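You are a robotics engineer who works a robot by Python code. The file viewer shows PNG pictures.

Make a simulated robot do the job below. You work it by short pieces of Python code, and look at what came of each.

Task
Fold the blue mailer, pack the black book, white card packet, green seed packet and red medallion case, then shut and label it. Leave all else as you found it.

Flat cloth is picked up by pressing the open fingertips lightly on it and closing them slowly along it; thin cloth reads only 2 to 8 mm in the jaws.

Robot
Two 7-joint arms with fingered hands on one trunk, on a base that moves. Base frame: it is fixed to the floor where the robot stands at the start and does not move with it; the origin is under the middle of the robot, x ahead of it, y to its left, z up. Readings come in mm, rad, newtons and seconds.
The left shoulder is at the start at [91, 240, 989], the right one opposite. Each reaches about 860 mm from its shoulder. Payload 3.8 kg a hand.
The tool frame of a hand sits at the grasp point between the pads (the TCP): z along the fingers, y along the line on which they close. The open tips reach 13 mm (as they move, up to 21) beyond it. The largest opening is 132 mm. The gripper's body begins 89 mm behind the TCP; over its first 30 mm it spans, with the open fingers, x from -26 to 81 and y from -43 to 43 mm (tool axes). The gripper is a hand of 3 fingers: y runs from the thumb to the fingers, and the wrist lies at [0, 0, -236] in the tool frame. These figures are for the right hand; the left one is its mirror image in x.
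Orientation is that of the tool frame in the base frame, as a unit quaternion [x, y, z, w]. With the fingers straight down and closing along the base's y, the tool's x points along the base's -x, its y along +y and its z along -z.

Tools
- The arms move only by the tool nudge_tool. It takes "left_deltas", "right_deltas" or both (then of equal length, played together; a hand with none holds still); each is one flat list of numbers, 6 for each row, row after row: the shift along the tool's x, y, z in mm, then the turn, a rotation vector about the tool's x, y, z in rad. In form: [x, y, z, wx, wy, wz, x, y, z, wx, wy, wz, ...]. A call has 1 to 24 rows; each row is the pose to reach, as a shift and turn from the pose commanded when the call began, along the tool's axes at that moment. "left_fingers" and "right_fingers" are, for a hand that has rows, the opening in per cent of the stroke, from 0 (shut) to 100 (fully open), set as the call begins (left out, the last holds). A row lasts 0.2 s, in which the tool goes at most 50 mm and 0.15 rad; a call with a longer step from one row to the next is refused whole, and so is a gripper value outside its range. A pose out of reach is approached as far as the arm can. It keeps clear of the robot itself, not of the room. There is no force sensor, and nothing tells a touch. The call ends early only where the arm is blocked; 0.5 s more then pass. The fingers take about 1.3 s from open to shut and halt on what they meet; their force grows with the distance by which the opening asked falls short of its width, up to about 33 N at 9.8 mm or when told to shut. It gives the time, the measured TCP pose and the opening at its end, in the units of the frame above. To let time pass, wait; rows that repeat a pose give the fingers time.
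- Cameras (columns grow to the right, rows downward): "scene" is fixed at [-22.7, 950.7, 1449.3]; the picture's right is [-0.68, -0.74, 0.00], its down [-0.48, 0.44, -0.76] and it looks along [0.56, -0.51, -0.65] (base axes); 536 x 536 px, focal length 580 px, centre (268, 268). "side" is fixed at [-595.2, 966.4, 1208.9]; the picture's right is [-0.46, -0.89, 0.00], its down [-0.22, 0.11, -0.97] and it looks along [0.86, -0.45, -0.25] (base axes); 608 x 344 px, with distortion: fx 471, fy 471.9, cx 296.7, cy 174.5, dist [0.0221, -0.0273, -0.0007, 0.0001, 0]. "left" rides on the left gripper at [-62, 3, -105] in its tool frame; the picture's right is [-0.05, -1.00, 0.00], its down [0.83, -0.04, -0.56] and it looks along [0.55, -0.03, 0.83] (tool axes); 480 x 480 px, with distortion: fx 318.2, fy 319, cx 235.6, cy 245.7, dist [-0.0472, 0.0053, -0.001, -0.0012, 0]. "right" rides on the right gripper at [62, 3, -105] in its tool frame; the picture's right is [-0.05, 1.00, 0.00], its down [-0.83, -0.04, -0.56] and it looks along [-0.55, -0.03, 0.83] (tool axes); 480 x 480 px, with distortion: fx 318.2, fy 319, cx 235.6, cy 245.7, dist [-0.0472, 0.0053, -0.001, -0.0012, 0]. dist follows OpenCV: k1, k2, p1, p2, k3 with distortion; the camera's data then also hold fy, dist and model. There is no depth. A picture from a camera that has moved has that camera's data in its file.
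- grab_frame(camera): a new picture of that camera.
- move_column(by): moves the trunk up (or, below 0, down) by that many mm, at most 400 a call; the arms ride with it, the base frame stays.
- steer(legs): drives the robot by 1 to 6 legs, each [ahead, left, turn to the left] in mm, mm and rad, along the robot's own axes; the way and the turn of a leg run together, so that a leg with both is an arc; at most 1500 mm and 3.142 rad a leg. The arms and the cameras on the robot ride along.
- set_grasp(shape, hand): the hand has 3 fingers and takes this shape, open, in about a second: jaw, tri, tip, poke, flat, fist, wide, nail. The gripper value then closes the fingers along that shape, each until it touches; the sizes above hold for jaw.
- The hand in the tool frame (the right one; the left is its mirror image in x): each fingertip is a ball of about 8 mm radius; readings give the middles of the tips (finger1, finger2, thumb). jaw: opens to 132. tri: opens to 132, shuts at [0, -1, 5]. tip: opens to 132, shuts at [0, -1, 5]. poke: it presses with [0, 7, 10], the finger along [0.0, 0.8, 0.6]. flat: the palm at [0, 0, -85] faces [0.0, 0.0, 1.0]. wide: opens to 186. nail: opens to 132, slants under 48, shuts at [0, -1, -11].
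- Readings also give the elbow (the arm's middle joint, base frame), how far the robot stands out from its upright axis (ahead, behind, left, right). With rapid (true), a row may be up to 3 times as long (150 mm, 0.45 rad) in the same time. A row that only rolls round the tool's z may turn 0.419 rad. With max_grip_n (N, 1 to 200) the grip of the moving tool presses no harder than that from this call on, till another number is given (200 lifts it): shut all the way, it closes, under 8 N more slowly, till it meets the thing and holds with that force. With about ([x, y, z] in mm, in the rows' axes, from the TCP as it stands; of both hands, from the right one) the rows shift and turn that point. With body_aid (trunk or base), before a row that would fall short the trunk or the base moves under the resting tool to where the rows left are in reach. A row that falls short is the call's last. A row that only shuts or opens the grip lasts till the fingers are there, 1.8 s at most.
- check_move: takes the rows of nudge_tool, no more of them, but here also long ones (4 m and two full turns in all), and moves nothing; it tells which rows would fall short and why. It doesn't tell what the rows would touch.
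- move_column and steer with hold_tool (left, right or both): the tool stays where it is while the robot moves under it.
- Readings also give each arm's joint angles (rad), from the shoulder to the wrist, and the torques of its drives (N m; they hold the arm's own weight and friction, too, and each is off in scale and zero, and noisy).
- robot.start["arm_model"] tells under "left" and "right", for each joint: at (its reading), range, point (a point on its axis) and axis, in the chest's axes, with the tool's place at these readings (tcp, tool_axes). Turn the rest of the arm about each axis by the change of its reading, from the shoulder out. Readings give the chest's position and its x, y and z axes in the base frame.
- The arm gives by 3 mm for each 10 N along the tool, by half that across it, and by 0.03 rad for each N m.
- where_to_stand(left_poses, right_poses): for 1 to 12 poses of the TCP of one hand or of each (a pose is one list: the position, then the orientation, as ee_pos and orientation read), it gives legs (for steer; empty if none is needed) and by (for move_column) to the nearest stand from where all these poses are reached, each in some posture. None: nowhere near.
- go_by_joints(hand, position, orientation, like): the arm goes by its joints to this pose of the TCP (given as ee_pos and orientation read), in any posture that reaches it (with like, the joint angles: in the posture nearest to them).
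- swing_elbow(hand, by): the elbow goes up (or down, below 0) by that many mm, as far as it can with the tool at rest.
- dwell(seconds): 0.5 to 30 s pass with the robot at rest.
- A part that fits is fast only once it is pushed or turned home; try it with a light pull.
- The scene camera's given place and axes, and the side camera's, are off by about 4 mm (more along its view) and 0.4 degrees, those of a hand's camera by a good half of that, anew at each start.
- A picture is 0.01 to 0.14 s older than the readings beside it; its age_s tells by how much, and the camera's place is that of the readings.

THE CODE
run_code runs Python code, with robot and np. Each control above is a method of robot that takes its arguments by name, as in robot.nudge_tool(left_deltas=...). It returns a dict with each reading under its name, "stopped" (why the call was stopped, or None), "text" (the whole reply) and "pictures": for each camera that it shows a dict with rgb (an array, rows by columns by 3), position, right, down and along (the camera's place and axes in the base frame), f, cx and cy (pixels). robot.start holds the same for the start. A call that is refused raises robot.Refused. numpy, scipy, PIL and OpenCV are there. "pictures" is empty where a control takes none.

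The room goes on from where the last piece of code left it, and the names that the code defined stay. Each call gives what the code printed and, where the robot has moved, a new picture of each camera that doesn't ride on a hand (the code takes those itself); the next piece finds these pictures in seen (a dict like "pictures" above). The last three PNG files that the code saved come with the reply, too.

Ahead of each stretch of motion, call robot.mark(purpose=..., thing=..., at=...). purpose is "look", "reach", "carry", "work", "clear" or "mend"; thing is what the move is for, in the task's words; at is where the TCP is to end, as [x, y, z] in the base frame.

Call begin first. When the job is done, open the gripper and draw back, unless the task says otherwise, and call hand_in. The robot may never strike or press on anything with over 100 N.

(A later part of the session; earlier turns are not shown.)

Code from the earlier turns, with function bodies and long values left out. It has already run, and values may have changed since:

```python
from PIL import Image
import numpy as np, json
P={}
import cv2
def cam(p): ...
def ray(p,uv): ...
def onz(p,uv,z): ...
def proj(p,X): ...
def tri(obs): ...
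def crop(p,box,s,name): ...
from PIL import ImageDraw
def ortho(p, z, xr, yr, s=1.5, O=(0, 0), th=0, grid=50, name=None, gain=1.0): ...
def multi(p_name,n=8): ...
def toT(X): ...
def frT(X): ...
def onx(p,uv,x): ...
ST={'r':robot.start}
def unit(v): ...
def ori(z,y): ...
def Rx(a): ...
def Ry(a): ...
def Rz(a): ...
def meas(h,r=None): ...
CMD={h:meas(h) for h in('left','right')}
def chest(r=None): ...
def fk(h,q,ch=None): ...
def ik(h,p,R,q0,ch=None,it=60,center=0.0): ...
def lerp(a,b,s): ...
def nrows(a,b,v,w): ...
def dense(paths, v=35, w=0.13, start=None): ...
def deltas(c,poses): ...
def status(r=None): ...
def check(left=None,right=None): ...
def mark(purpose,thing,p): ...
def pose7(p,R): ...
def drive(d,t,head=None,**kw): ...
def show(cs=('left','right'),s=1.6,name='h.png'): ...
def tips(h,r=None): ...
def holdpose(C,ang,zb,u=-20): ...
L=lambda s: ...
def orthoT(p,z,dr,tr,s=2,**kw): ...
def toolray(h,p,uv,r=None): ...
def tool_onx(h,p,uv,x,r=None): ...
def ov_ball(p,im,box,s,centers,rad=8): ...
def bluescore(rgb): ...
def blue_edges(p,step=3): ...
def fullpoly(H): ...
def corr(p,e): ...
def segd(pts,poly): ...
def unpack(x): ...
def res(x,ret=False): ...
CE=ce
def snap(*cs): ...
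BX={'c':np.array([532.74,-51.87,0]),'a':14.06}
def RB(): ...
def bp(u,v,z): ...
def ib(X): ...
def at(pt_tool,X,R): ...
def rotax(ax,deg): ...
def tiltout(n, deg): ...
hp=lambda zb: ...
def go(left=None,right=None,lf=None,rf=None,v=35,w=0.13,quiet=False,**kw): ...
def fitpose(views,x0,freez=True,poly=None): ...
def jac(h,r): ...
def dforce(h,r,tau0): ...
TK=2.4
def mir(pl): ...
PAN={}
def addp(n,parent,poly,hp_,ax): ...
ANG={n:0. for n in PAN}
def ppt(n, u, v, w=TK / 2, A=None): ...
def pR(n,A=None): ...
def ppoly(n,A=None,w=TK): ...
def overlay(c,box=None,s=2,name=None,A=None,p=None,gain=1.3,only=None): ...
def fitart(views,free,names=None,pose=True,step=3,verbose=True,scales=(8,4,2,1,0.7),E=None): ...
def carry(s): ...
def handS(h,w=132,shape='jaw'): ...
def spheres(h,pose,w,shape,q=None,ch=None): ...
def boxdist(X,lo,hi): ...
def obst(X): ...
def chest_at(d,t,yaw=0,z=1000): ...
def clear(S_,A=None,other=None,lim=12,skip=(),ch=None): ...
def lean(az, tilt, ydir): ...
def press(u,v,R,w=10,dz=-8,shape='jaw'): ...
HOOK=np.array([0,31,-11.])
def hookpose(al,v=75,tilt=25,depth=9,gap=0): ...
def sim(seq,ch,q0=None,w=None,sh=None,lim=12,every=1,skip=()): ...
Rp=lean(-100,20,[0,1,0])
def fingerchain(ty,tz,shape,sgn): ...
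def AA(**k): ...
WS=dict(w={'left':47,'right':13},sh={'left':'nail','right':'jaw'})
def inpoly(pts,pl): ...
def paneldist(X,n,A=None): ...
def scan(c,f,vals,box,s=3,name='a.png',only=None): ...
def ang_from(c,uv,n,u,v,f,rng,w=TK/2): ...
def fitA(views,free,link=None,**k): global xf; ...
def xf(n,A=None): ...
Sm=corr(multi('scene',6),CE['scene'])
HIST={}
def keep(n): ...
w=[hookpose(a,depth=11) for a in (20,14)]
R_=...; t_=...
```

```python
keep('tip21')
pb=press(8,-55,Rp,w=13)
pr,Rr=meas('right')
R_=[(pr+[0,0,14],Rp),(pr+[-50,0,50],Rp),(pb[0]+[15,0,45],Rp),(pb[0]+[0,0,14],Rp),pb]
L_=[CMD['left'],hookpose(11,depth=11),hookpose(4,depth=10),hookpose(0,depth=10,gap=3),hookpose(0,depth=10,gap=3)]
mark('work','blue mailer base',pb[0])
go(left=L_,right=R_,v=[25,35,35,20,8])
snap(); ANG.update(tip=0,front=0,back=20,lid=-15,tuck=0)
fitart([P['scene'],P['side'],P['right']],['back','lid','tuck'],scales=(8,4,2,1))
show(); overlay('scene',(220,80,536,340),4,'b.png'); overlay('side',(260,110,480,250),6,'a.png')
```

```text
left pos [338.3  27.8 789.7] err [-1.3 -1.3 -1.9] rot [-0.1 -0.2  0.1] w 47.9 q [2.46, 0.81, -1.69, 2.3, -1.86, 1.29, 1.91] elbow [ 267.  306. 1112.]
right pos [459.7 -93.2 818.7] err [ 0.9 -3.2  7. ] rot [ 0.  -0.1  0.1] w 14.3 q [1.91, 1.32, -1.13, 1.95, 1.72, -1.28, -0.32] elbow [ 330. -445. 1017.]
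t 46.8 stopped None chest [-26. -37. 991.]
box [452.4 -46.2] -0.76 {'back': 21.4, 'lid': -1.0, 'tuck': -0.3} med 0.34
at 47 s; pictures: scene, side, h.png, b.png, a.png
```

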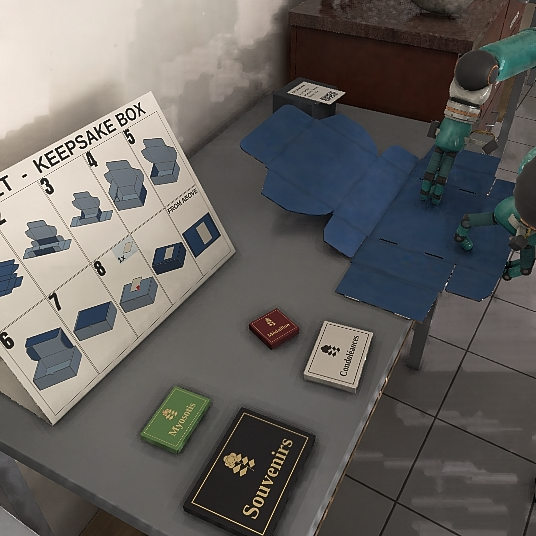

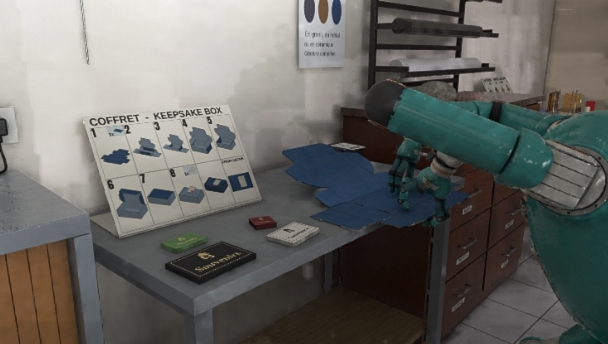

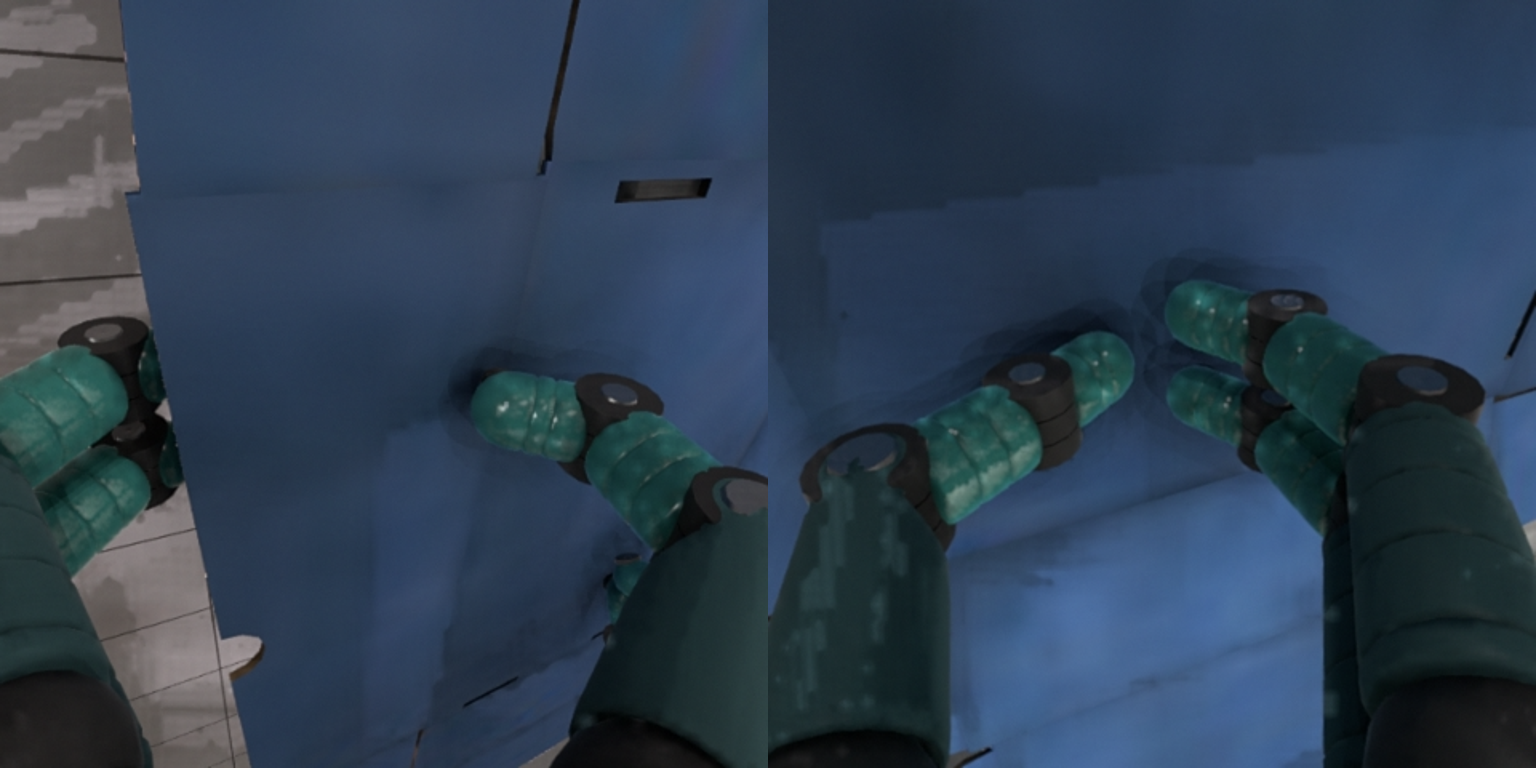

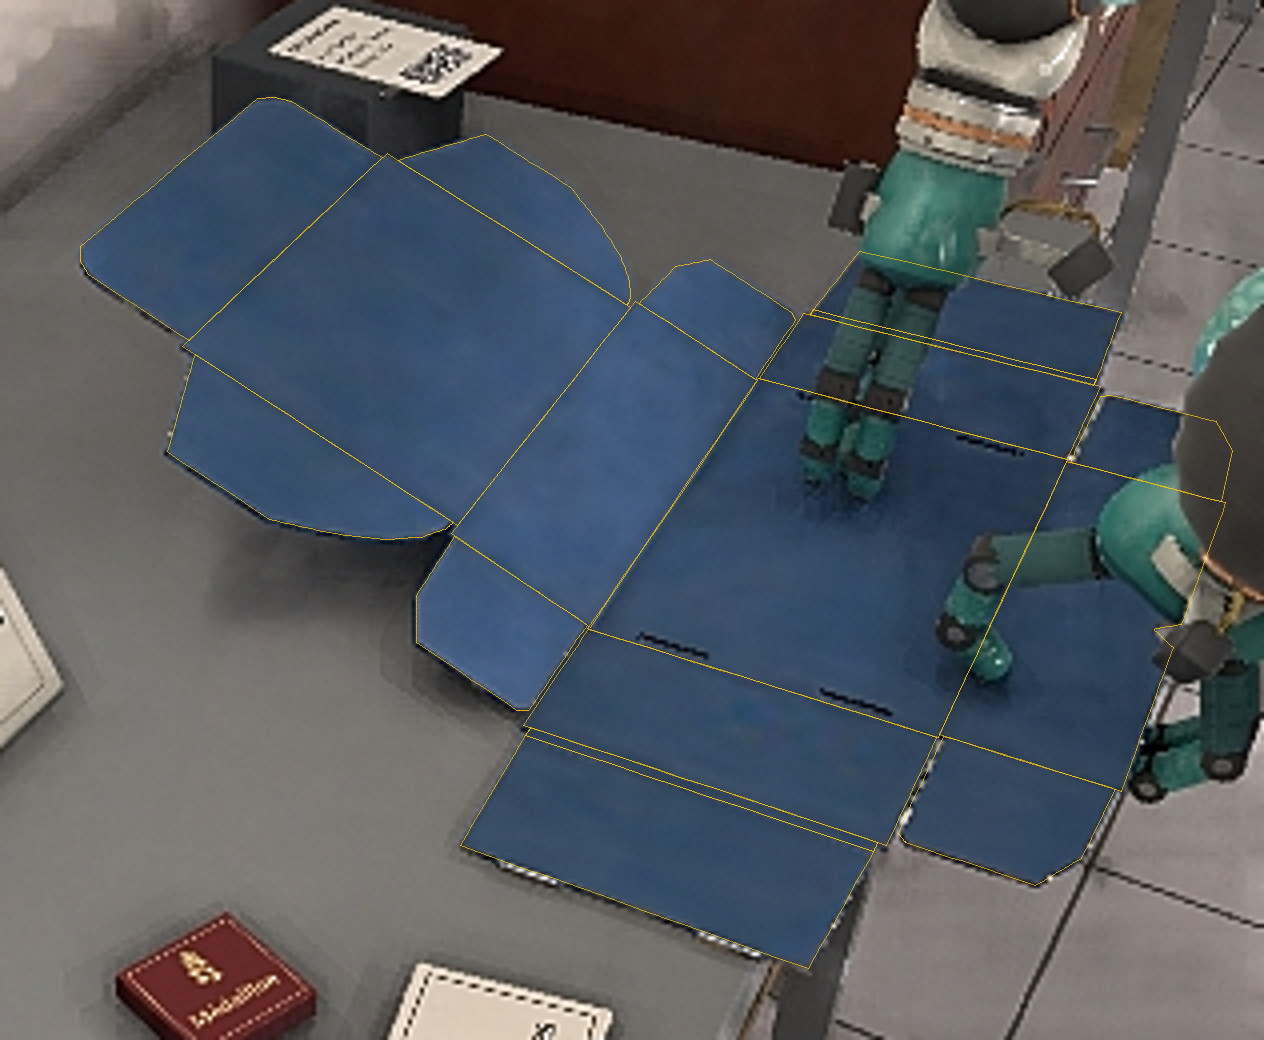

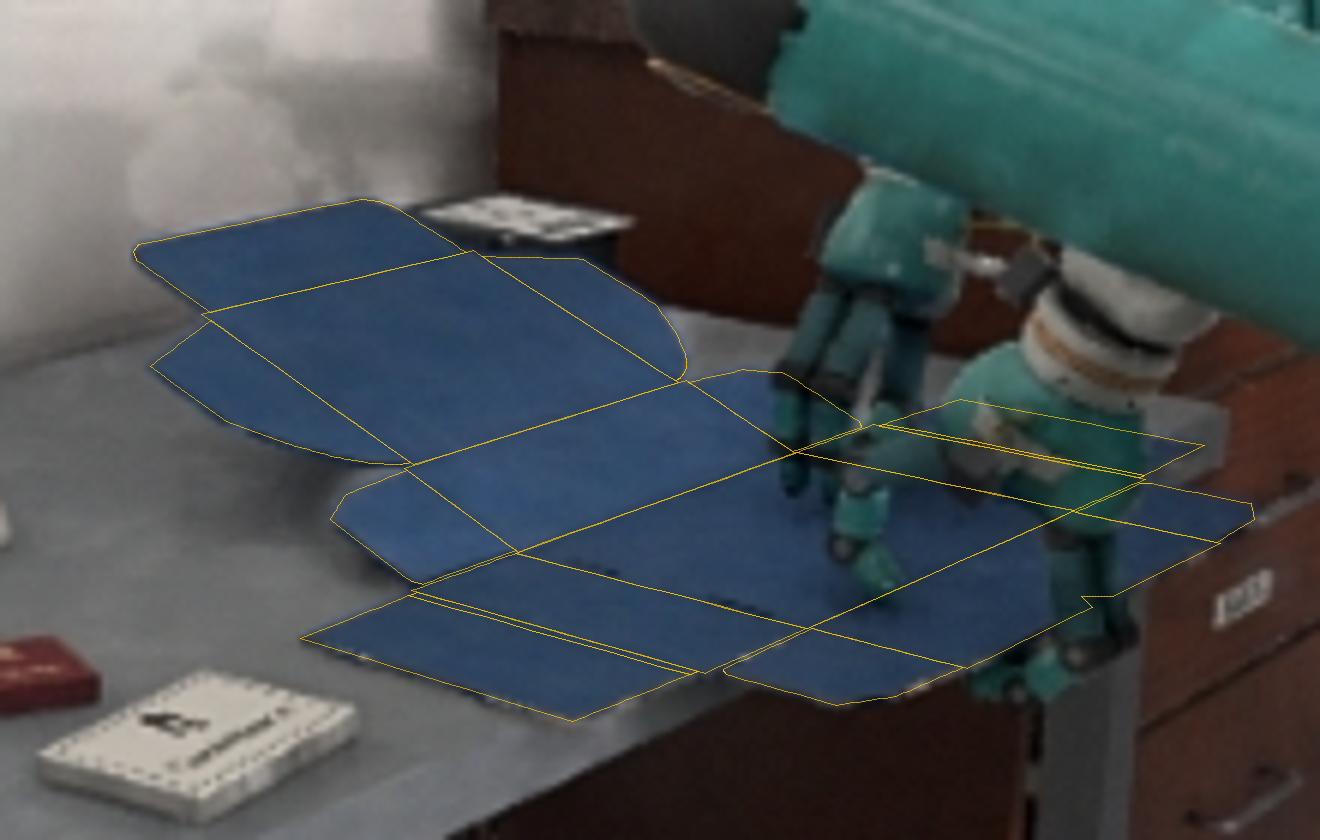

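```python
keep('lid21')
def fronthook(phi,v=75,tilt=25,depth=10,gap=0):
    R=lean(180,tilt,[-1,0,0]); return at(HOOK,ppt('front',-156.3+depth,v,-8.5-gap,AA(front=phi)),R)
seq=[(fronthook(a,depth=10+a/25),meas('right'),AA(front=a)) for a in(0,30,60,90,110,122,130)]
sim(seq,chest(),lim=20,**WS);
w=[fronthook(a,depth=10+a/25) for a in (5,15,27,39,51,63,75,87,98,108,116,122)]
mark('work','blue mailer front wall',w[-1][0])
go(left=w,v=28)
snap(); ANG['front']=120
fitart([P['scene'],P['side'],P['left']],['back','front'],scales=(6,4,2,1))
show(); overlay('scene',(300,100,536,340),5,'b.png')
```

```text
0 l ok j4 0.22 q4 2.30 elb [ 263.  310. 1116.] ['t2-base 10', 'f2-front -2']
0 r ok j4 0.57 q4 1.95 elb [ 324. -446. 1020.] ['t2-base -1', 't2-table 1']
1 l ok j4 0.24 q4 2.27 elb [ 253.  317. 1132.] ['f2-front 1']
1 r ok j4 0.57 q4 1.95 elb [ 324. -446. 1020.] ['t2-base -1', 't2-table 1']
2 l ok j4 0.32 q4 2.19 elb [ 247.  321. 1140.] ['f2-front 1']
2 r ok j4 0.57 q4 1.95 elb [ 324. -446. 1020.] ['t2-base -1', 't2-table 1']
3 l ok j1 0.43 q4 2.08 elb [ 248.  320. 1140.] ['f2-front 1']
3 r ok j4 0.57 q4 1.95 elb [ 324. -446. 1020.] ['t2-base -1', 't2-table 1']
4 l ok j1 0.44 q4 2.00 elb [ 252.  317. 1136.] ['f2-front 1']
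4 r ok j4 0.57 q4 1.95 elb [ 324. -446. 1020.] ['t2-base -1', 't2-table 1']
5 l ok j1 0.45 q4 1.96 elb [ 254.  314. 1132.] ['f2-front 1']
5 r ok j4 0.57 q4 1.95 elb [ 324. -446. 1020.] ['t2-base -1', 'f1-front 20', 't2-table 1']
6 l ok j1 0.46 q4 1.93 elb [ 256.  312. 1129.] ['f2-front 1']
6 r ok j4 0.57 q4 1.95 elb [ 324. -446. 1020.] ['t2-base -1', 'f1-front 12', 't2-table 1']
left pos [429.3  30.5 865. ] err [-1.2  1.4  3.4] rot [-0.1  0.  -0.2] w 46.4 q [2.53, 0.86, -1.62, 1.96, -1.64, 1.28, 1.5] elbow [ 257.  316. 1138.]
right pos [462.5 -90.7 821.8] err [ 3.7 -0.7 10.1] rot [ 0.5 -0.6 -0.1] w 13.1 q [1.91, 1.32, -1.12, 1.95, 1.72, -1.28, -0.32] elbow [ 327. -445. 1020.]
t 49.7 stopped None chest [-27. -37. 991.]
box [452.9 -43.4] -3.18 {'back': 21.7, 'front': 118.1} med 0.65
at 50 s; pictures: scene, side, h.png, b.png
```

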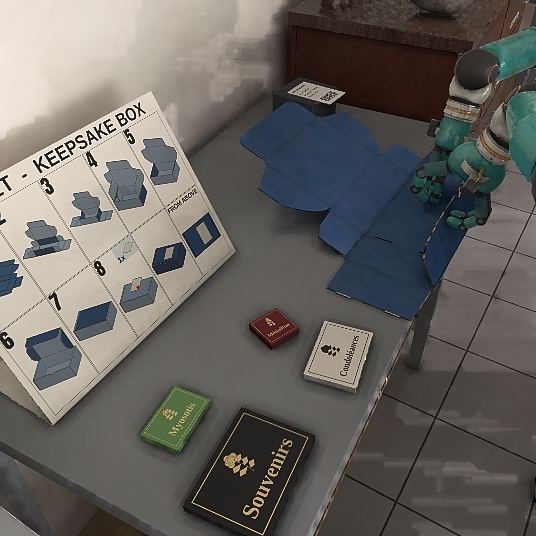

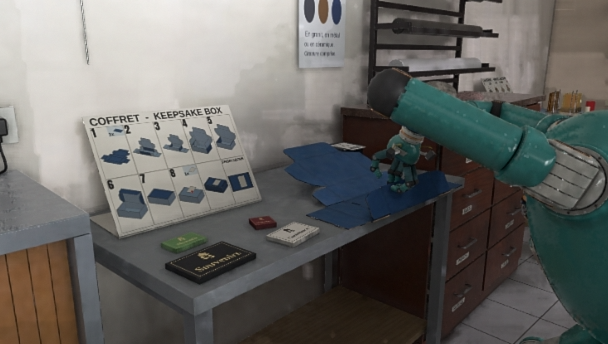

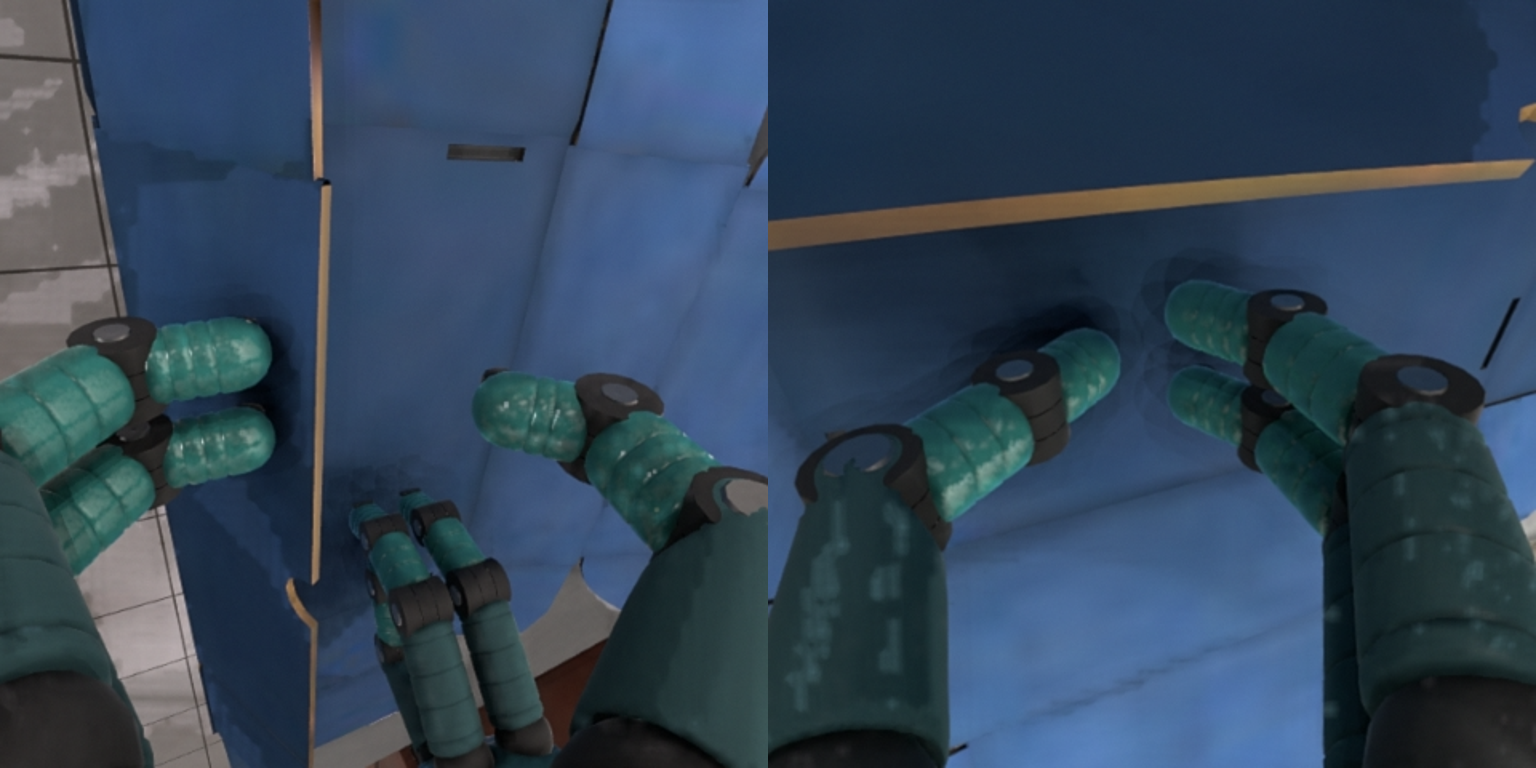

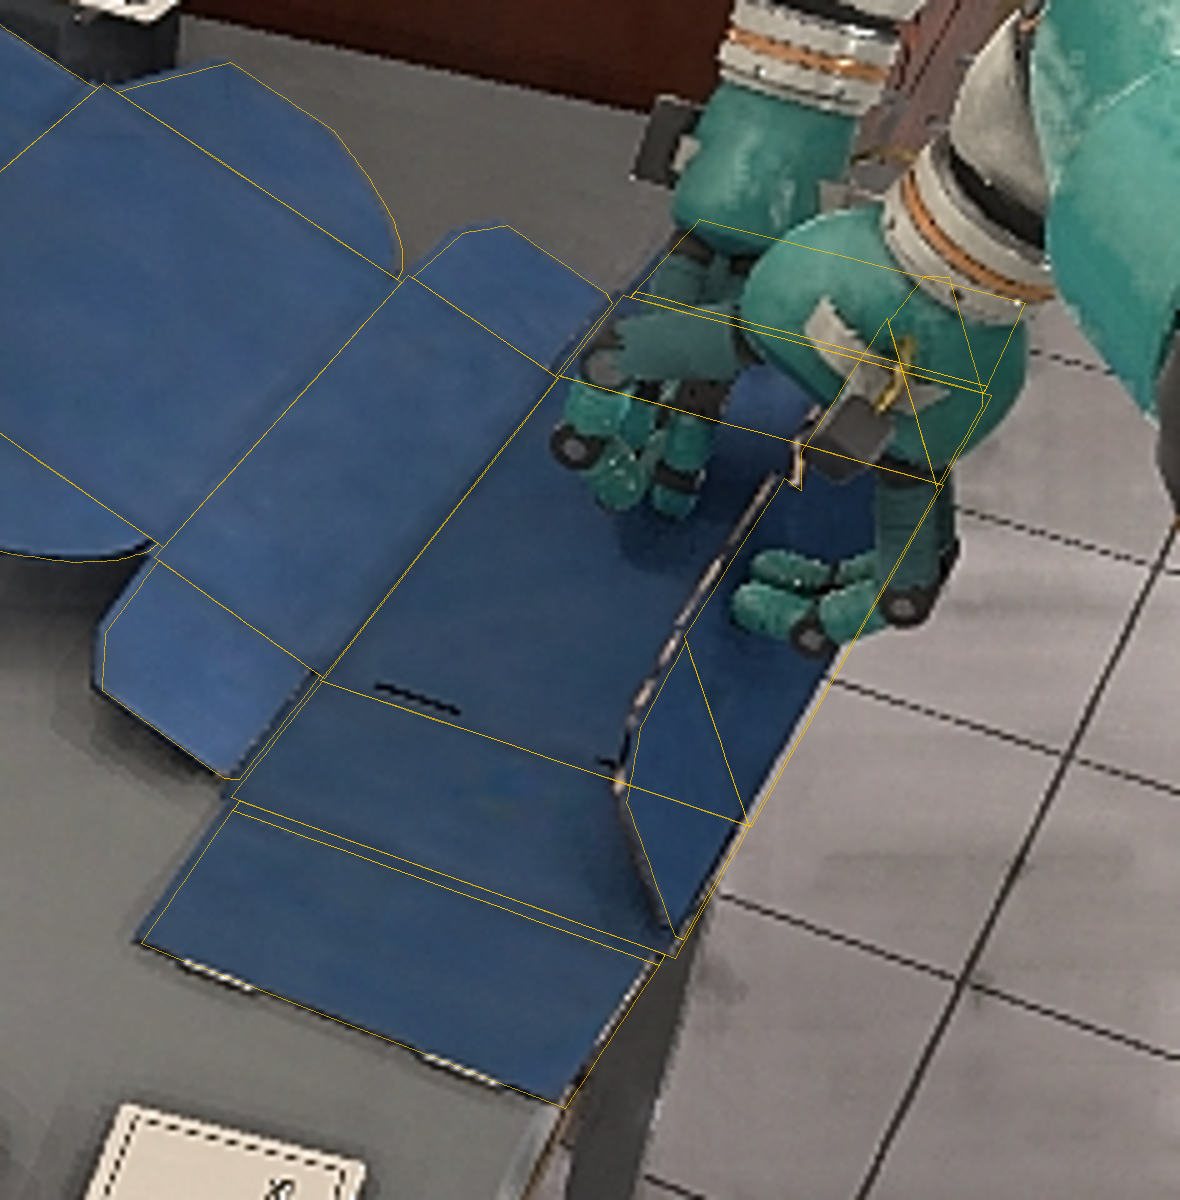

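```python
def vispoly(n,p,A=None):
    X=ppoly(n,A,TK); nrm=pR(n,A)[:,2]
    return X if (toT(p['position'])-X[0])@nrm>0 else X-nrm*TK
def overlay(c,box=None,s=2,name=None,A=None,p=None,gain=1.3,only=None):
    p=p or P[c]; box=box or (0,0,p['rgb'].shape[1],p['rgb'].shape[0])
    im=Image.fromarray(np.clip(p['rgb']*float(gain),0,255).astype(np.uint8)).crop(box); im=im.resize((int(im.width*s),int(im.height*s)),Image.BICUBIC); d=ImageDraw.Draw(im,'RGBA')
    for n in (only or PAN):
        X=vispoly(n,p,A); X=np.concatenate([np.linspace(X[i],X[(i+1)%len(X)],12) for i in range(len(X))]); uv=(proj(p,frT(X))+.5-box[:2])*s
        for a,b in zip(uv[:-1],uv[1:]):
            if min(a.min(),b.min())>-3000: d.line([tuple(a),tuple(b)],fill=(255,200,0,170))
    if name: im.save(name)
    return im
def blue_edges(p,step=3):
    from scipy.ndimage import map_coordinates as mc
    a=bluescore(p['rgb']); R_,G_,B_=a[...,0],a[...,1],a[...,2]
    sc=(B_-R_); m=((B_-R_)>0.30*B_)&((B_-G_)>0.14*B_)&(B_>22)
    m=cv2.morphologyEx(m.astype(np.uint8),cv2.MORPH_OPEN,np.ones((3,3),np.uint8))
    green=((G_-R_)>12)&((G_-B_)>-6)
    green=cv2.dilate(cv2.morphologyEx(green.astype(np.uint8),cv2.MORPH_OPEN,np.ones((3,3),np.uint8)),np.ones((11,11),np.uint8))
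    cs,_=cv2.findContours(m,cv2.RETR_LIST,cv2.CHAIN_APPROX_NONE); out=[]; H,W=m.shape
    for c in cs:
        c=c[:,0].astype(float); n=len(c)
        if n<60: continue
        for i in range(0,n,step):
            x,y=c[i]
            if x<6 or y<6 or x>W-7 or y>H-7 or green[int(y),int(x)]: continue
            t=c[(i+3)%n]-c[i-3]
            if np.linalg.norm(t)<3: continue
            t=t/np.linalg.norm(t); nn=np.array([-t[1],t[0]]); s=np.linspace(-3,3,25)
            pr=mc(sc,[y+nn[1]*s,x+nn[0]*s],order=1)
            if pr[:8].mean()<pr[-8:].mean(): pr=pr[::-1]; nn=-nn
            hi,lo=pr[:4].mean(),pr[12:].min()
            if hi-lo<14: continue
            k=np.argmax(pr<(hi+lo)/2)
            if k==0: continue
            f=(pr[k-1]-(hi+lo)/2)/(pr[k-1]-pr[k]); out.append(np.array([x,y])+nn*(s[k-1]+f*.25))
    return np.array(out).reshape(-1,2)
def fitart(views,free,names=None,pose=True,step=3,verbose=True,scales=(8,4,2,1,0.7),E=None):
    U=[]
    for j,p in enumerate(views):
        e=blue_edges(p,step if p['rgb'].shape[0]==480 else 2) if E is None else E[j]; R,K,d,cc=cam(p); U.append(cv2.undistortPoints(e.reshape(-1,1,2),K,d).reshape(-1,2)*K[0,0] if len(e) else np.zeros((0,2)))
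    xs=np.r_[BX['c'][:2],BX['a'],[ANG[n] for n in free]]; NM=list(names or PAN)
    face=[[TK if (toT(p['position'])-ppoly(n)[0])@pR(n)[:,2]>0 else 0 for n in NM] for p in views]
    def segs(x):
        BX['c']=np.array([x[0],x[1],0]);BX['a']=float(x[2])
        for n,a in zip(free,x[3:]): ANG[n]=float(a)
        W0=[frT(ppoly(n,None,0)) for n in NM]; N_=[frT(pR(n)[:,2]) for n in NM]; o=[]
        for p,fc in zip(views,face):
            W=[w+nn*f for w,nn,f in zip(W0,N_,fc)]; a=np.concatenate(W); b=np.concatenate([np.roll(w,-1,0) for w in W])
            R,K,d,cc=cam(p); A_=(a-cc)@R.T; B_=(b-cc)@R.T; ok=(A_[:,2]>8)|(B_[:,2]>8)
            for X,Y in((A_,B_),(B_,A_)):
                m=ok&(X[:,2]<8); X[m]=X[m]+(Y[m]-X[m])*((8-X[m,2])/(Y[m,2]-X[m,2]))[:,None]
            o.append((A_[:,:2]/np.maximum(A_[:,2:],8)*K[0,0],B_[:,:2]/np.maximum(B_[:,2:],8)*K[0,0],ok))
        return o
    def rs(sg,ks):
        o=[]
        for (A_,B_,ok),u,k in zip(sg,U,ks):
            ab=(B_-A_)[k]; ap=u-A_[k]; o.append((ab[:,0]*ap[:,1]-ab[:,1]*ap[:,0])/(np.linalg.norm(ab,axis=1)+1e-6))
        return np.concatenate(o)
    vs=np.concatenate([np.full(len(u),2.5 if p['rgb'].shape[0]==480 else 1.) for u,p in zip(U,views)])
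    x=xs.copy(); idx=list(range(0 if pose else 3,len(x)))
    for sc in scales:
        for it in range(4):
            sg=segs(x); ks=[];ds=[]
            for (A_,B_,ok),u in zip(sg,U):
                ab=B_-A_; ap=u[:,None]-A_[None]; t=np.clip((ap*ab).sum(-1)/((ab*ab).sum(-1)+1e-9),0,1); dd=np.linalg.norm(ap-t[...,None]*ab,axis=-1); dd[:,~ok]=1e5; ks.append(dd.argmin(1)); ds.append(dd.min(1))
            ds=np.concatenate(ds)/vs; r0=rs(sg,ks); w=1/(1+(ds/sc)**2)**2/vs**2
            J=np.array([(rs(segs(x+np.eye(len(x))[i]*0.05),ks)-r0)/0.05 for i in idx]).T
            x[idx]-=np.linalg.solve(J.T@(w[:,None]*J)+0.3*np.eye(len(idx)),J.T@(w*r0))
    segs(x)
    if verbose: print('box',BX['c'][:2].round(1),round(BX['a'],2),{n:round(ANG[n],1) for n in free},'med',np.median(ds).round(2))
def ALL(): return [P['scene'],P['side'],P['left'],P['right']]
fitart(ALL(),['back','front','lid'],scales=(4,2,1)); keep('front120')
overlay('left',s=2,name='a.png')
w=[fronthook(a,depth=13) for a in (110,98,86,74)]
mark('work','blue mailer front wall',w[-1][0])
go(left=w,v=28)
snap(); show()
```

```text
box [455.4 -44.7] -2.87 {'back': 21.2, 'front': 120.5, 'lid': -0.0} med 0.95
left pos [384.9  34.4 863.1] err [-0.3  0.5  0.6] rot [ 0.2 -0.1 -0. ] w 46.8 q [2.55, 0.9, -1.61, 2.14, -1.66, 1.29, 1.6] elbow [ 247.  331. 1146.]
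right pos [462.4 -90.9 821.6] err [ 3.7 -0.9  9.9] rot [ 0.6 -0.5 -0. ] w 13.2 q [1.91, 1.31, -1.12, 1.95, 1.72, -1.27, -0.32] elbow [ 323. -444. 1022.]
t 51.0 stopped None chest [-26. -37. 993.]
at 51 s; pictures: scene, side, a.png, h.png
```

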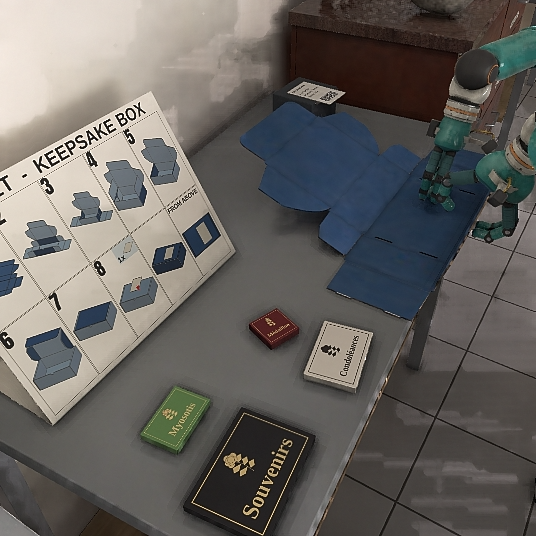

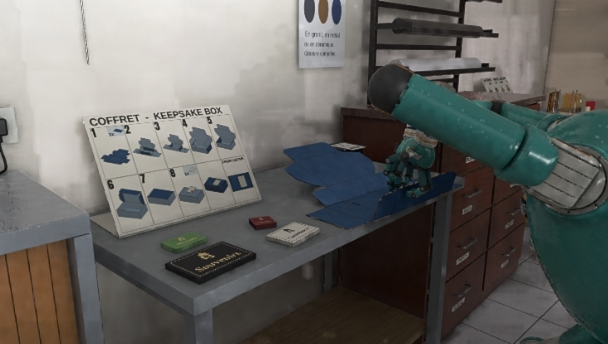

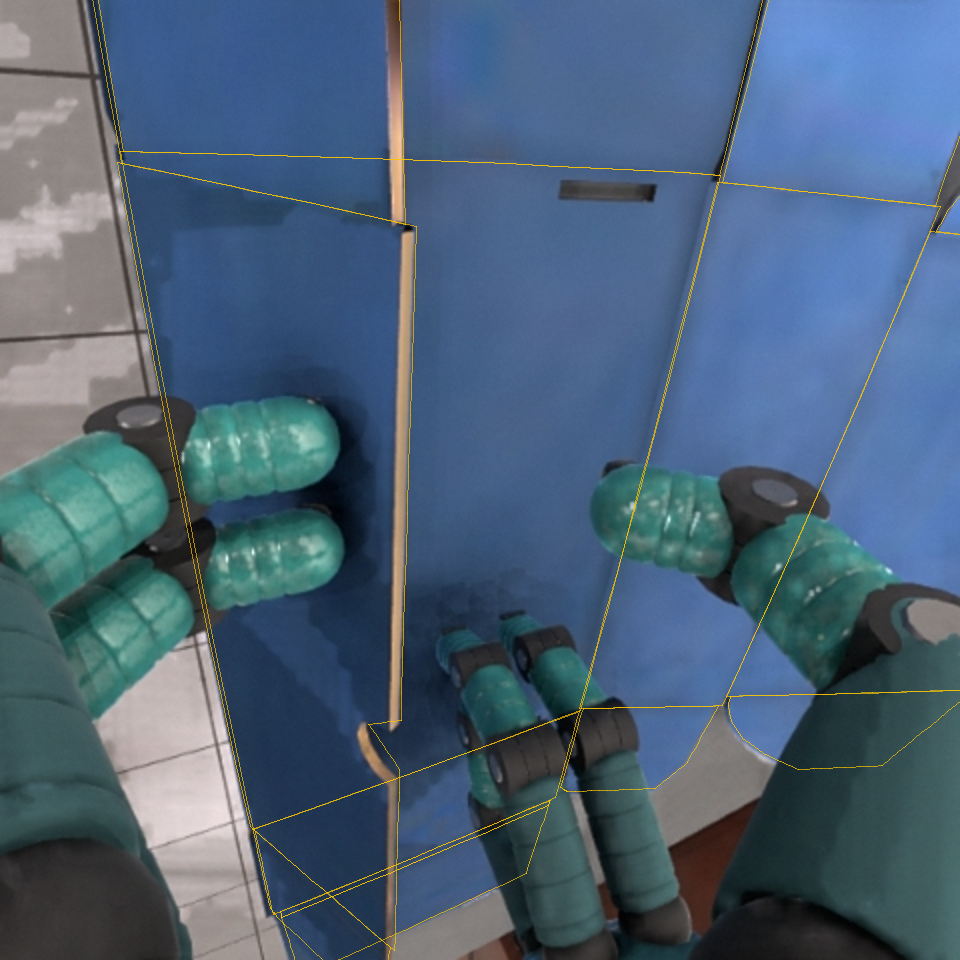

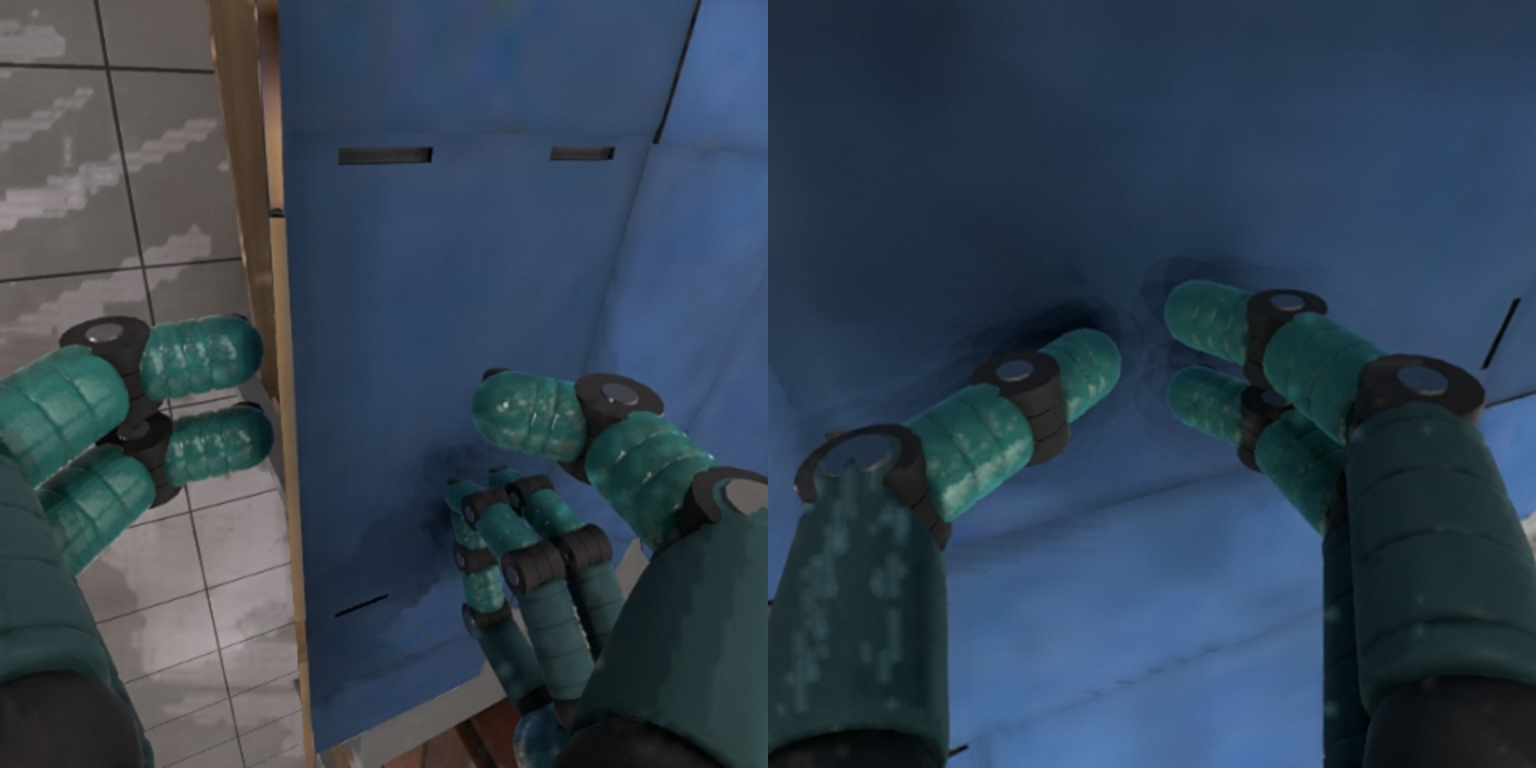

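```python
ANG['front']=75
fitart(ALL(),['back','front'],scales=(4,2,1))
def inpanel(n,X): R_,t_=xf(n); return ((ib(X)-t_)@R_).round(1)
print(inpanel('front',tips('left')))
overlay('left',s=2,name='a.png'); overlay('scene',(380,140,536,330),6,'b.png'); overlay('side',(330,130,480,240),8,'c.png')
```

```text
box [458.1 -48.8] -2.75 {'back': 20.8, 'front': 75.4} med 0.57
[[-143.1   90.8  -13.3]
 [-144.    67.4  -11.7]
 [-157.2   80.2   50.3]]
at 51 s; pictures: a.png, b.png, c.png
```

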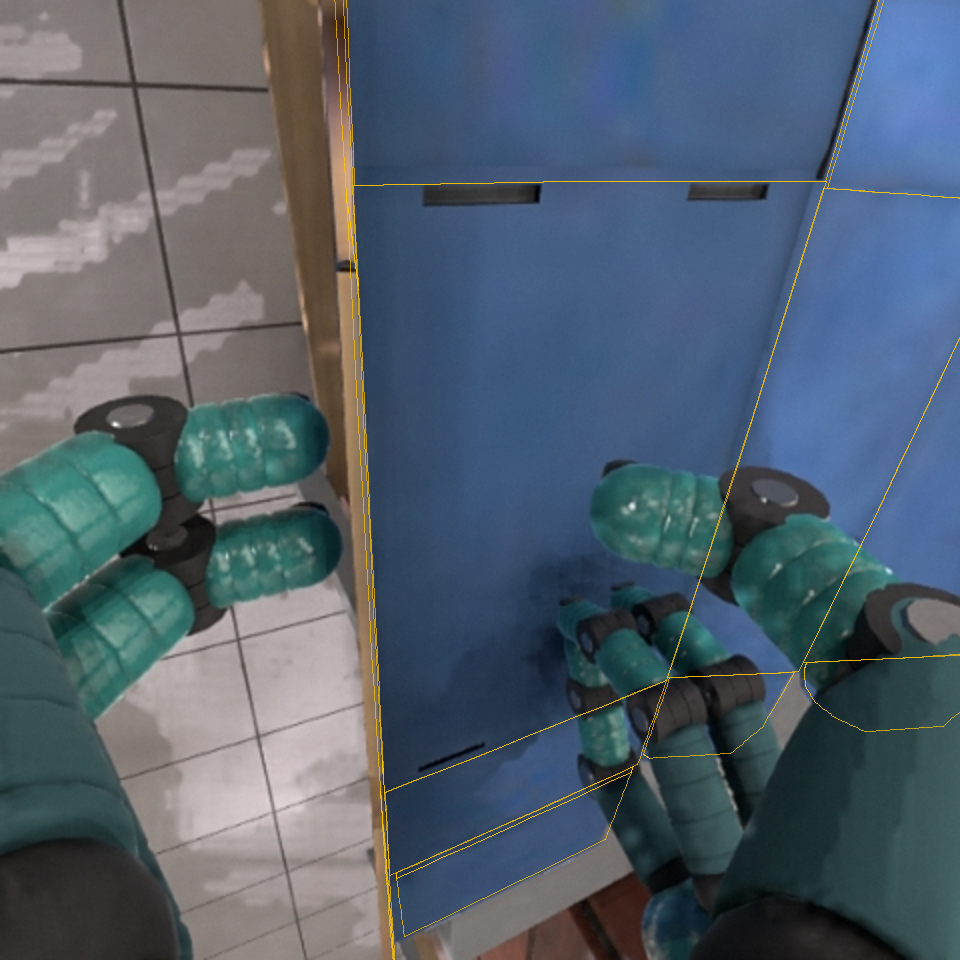

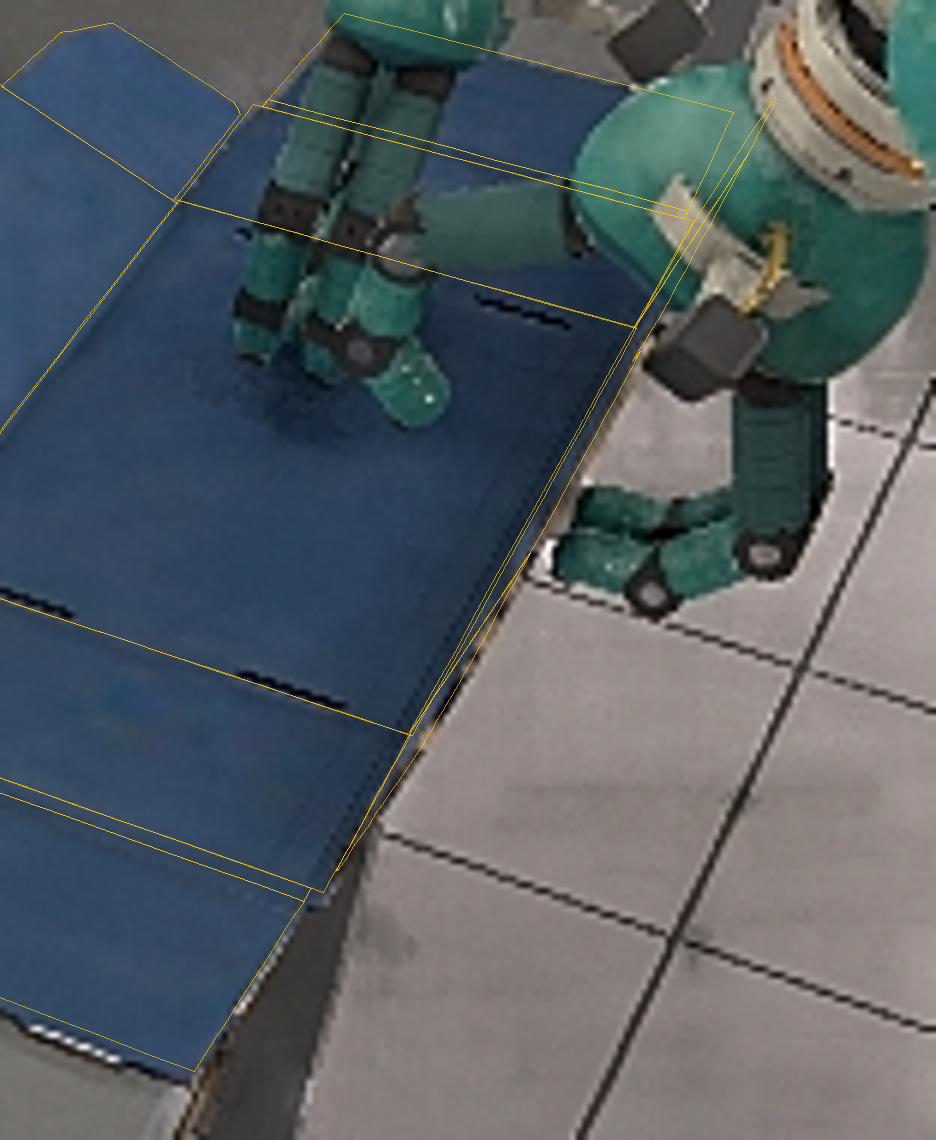

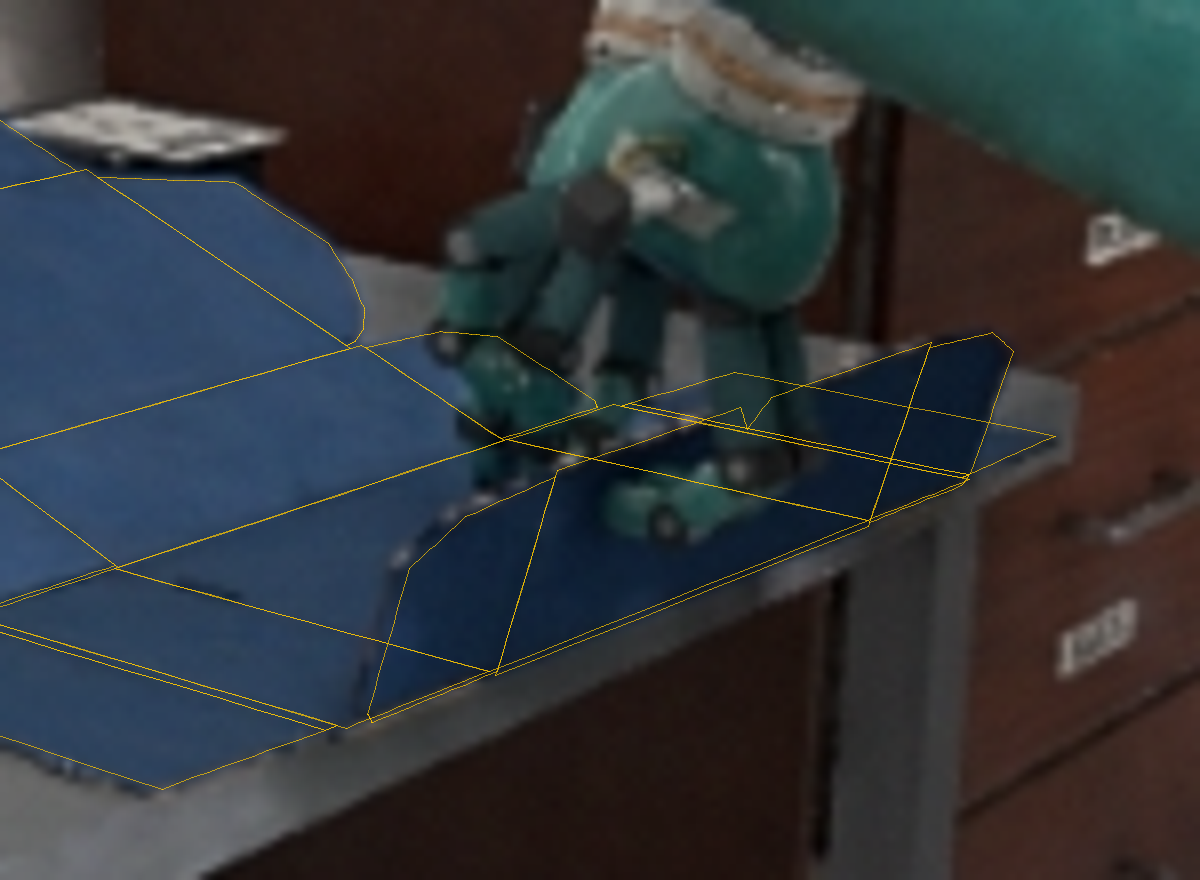

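```python
keep('front76')
for s,n in((1,'L'),(-1,'R')):
    for a,b,k in((25.5,57.5,'b'),(-57.5,-25.5,'f')):
        addp('slot'+k+n,'base',[(a,114.2*s),(b,114.2*s),(b,118.7*s),(a,118.7*s)],(0,0),(0,0,1)); ANG['slot'+k+n]=0.
BX['c']=np.array([456.,-45,0]);BX['a']=-2.9
fitart(ALL(),['back','front','lid'],scales=(3,2,1))
for c in('scene','left','right'):
    b=dict(BX); print(c,end=' '); fitart([P[c]],[],scales=(2,1)); BX.update(b)
overlay('left',s=2,name='a.png'); overlay('scene',(220,80,536,340),4,'b.png')
seq=[(fronthook(a,v=62,depth=14),meas('right'),AA(front=a)) for a in(120,130,138,142)]
sim(seq,chest(),lim=25,**WS);
```

```text
box [457.2 -45.5] -2.97 {'back': 21.3, 'front': 76.0, 'lid': -0.3} med 0.37
scene box [457.1 -44.9] -3.03 {} med 0.39
left box [457.2 -45.6] -2.96 {} med 0.18
right box [457.4 -45.2] -3.29 {} med 9.88
0 l ok j1 0.43 q4 1.92 elb [ 257.  305. 1138.] ['f2-front 1']
0 r ok j4 0.57 q4 1.95 elb [ 324. -445. 1022.] ['t2-base 1', 'f1-front 20', 't2-table 4']
1 l ok j1 0.44 q4 1.89 elb [ 259.  302. 1135.] ['f2-front 1']
1 r ok j4 0.57 q4 1.95 elb [ 324. -445. 1022.] ['t2-base 1', 'f1-front 11', 't2-table 4']
2 l ok j1 0.45 q4 1.87 elb [ 262.  300. 1132.] ['f2-front 0']
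2 r ok j4 0.57 q4 1.95 elb [ 324. -445. 1022.] ['t2-base 1', 'f1-front 4', 't0-fearR 25', 't2-table 4']
3 l ok j1 0.46 q4 1.85 elb [ 263.  298. 1130.] ['f2-front 0']
3 r ok j4 0.57 q4 1.95 elb [ 324. -445. 1022.] ['t2-base 1', 'f1-front 2', 't0-fearR 22', 't2-table 4']
at 51 s; pictures: a.png, b.png
```

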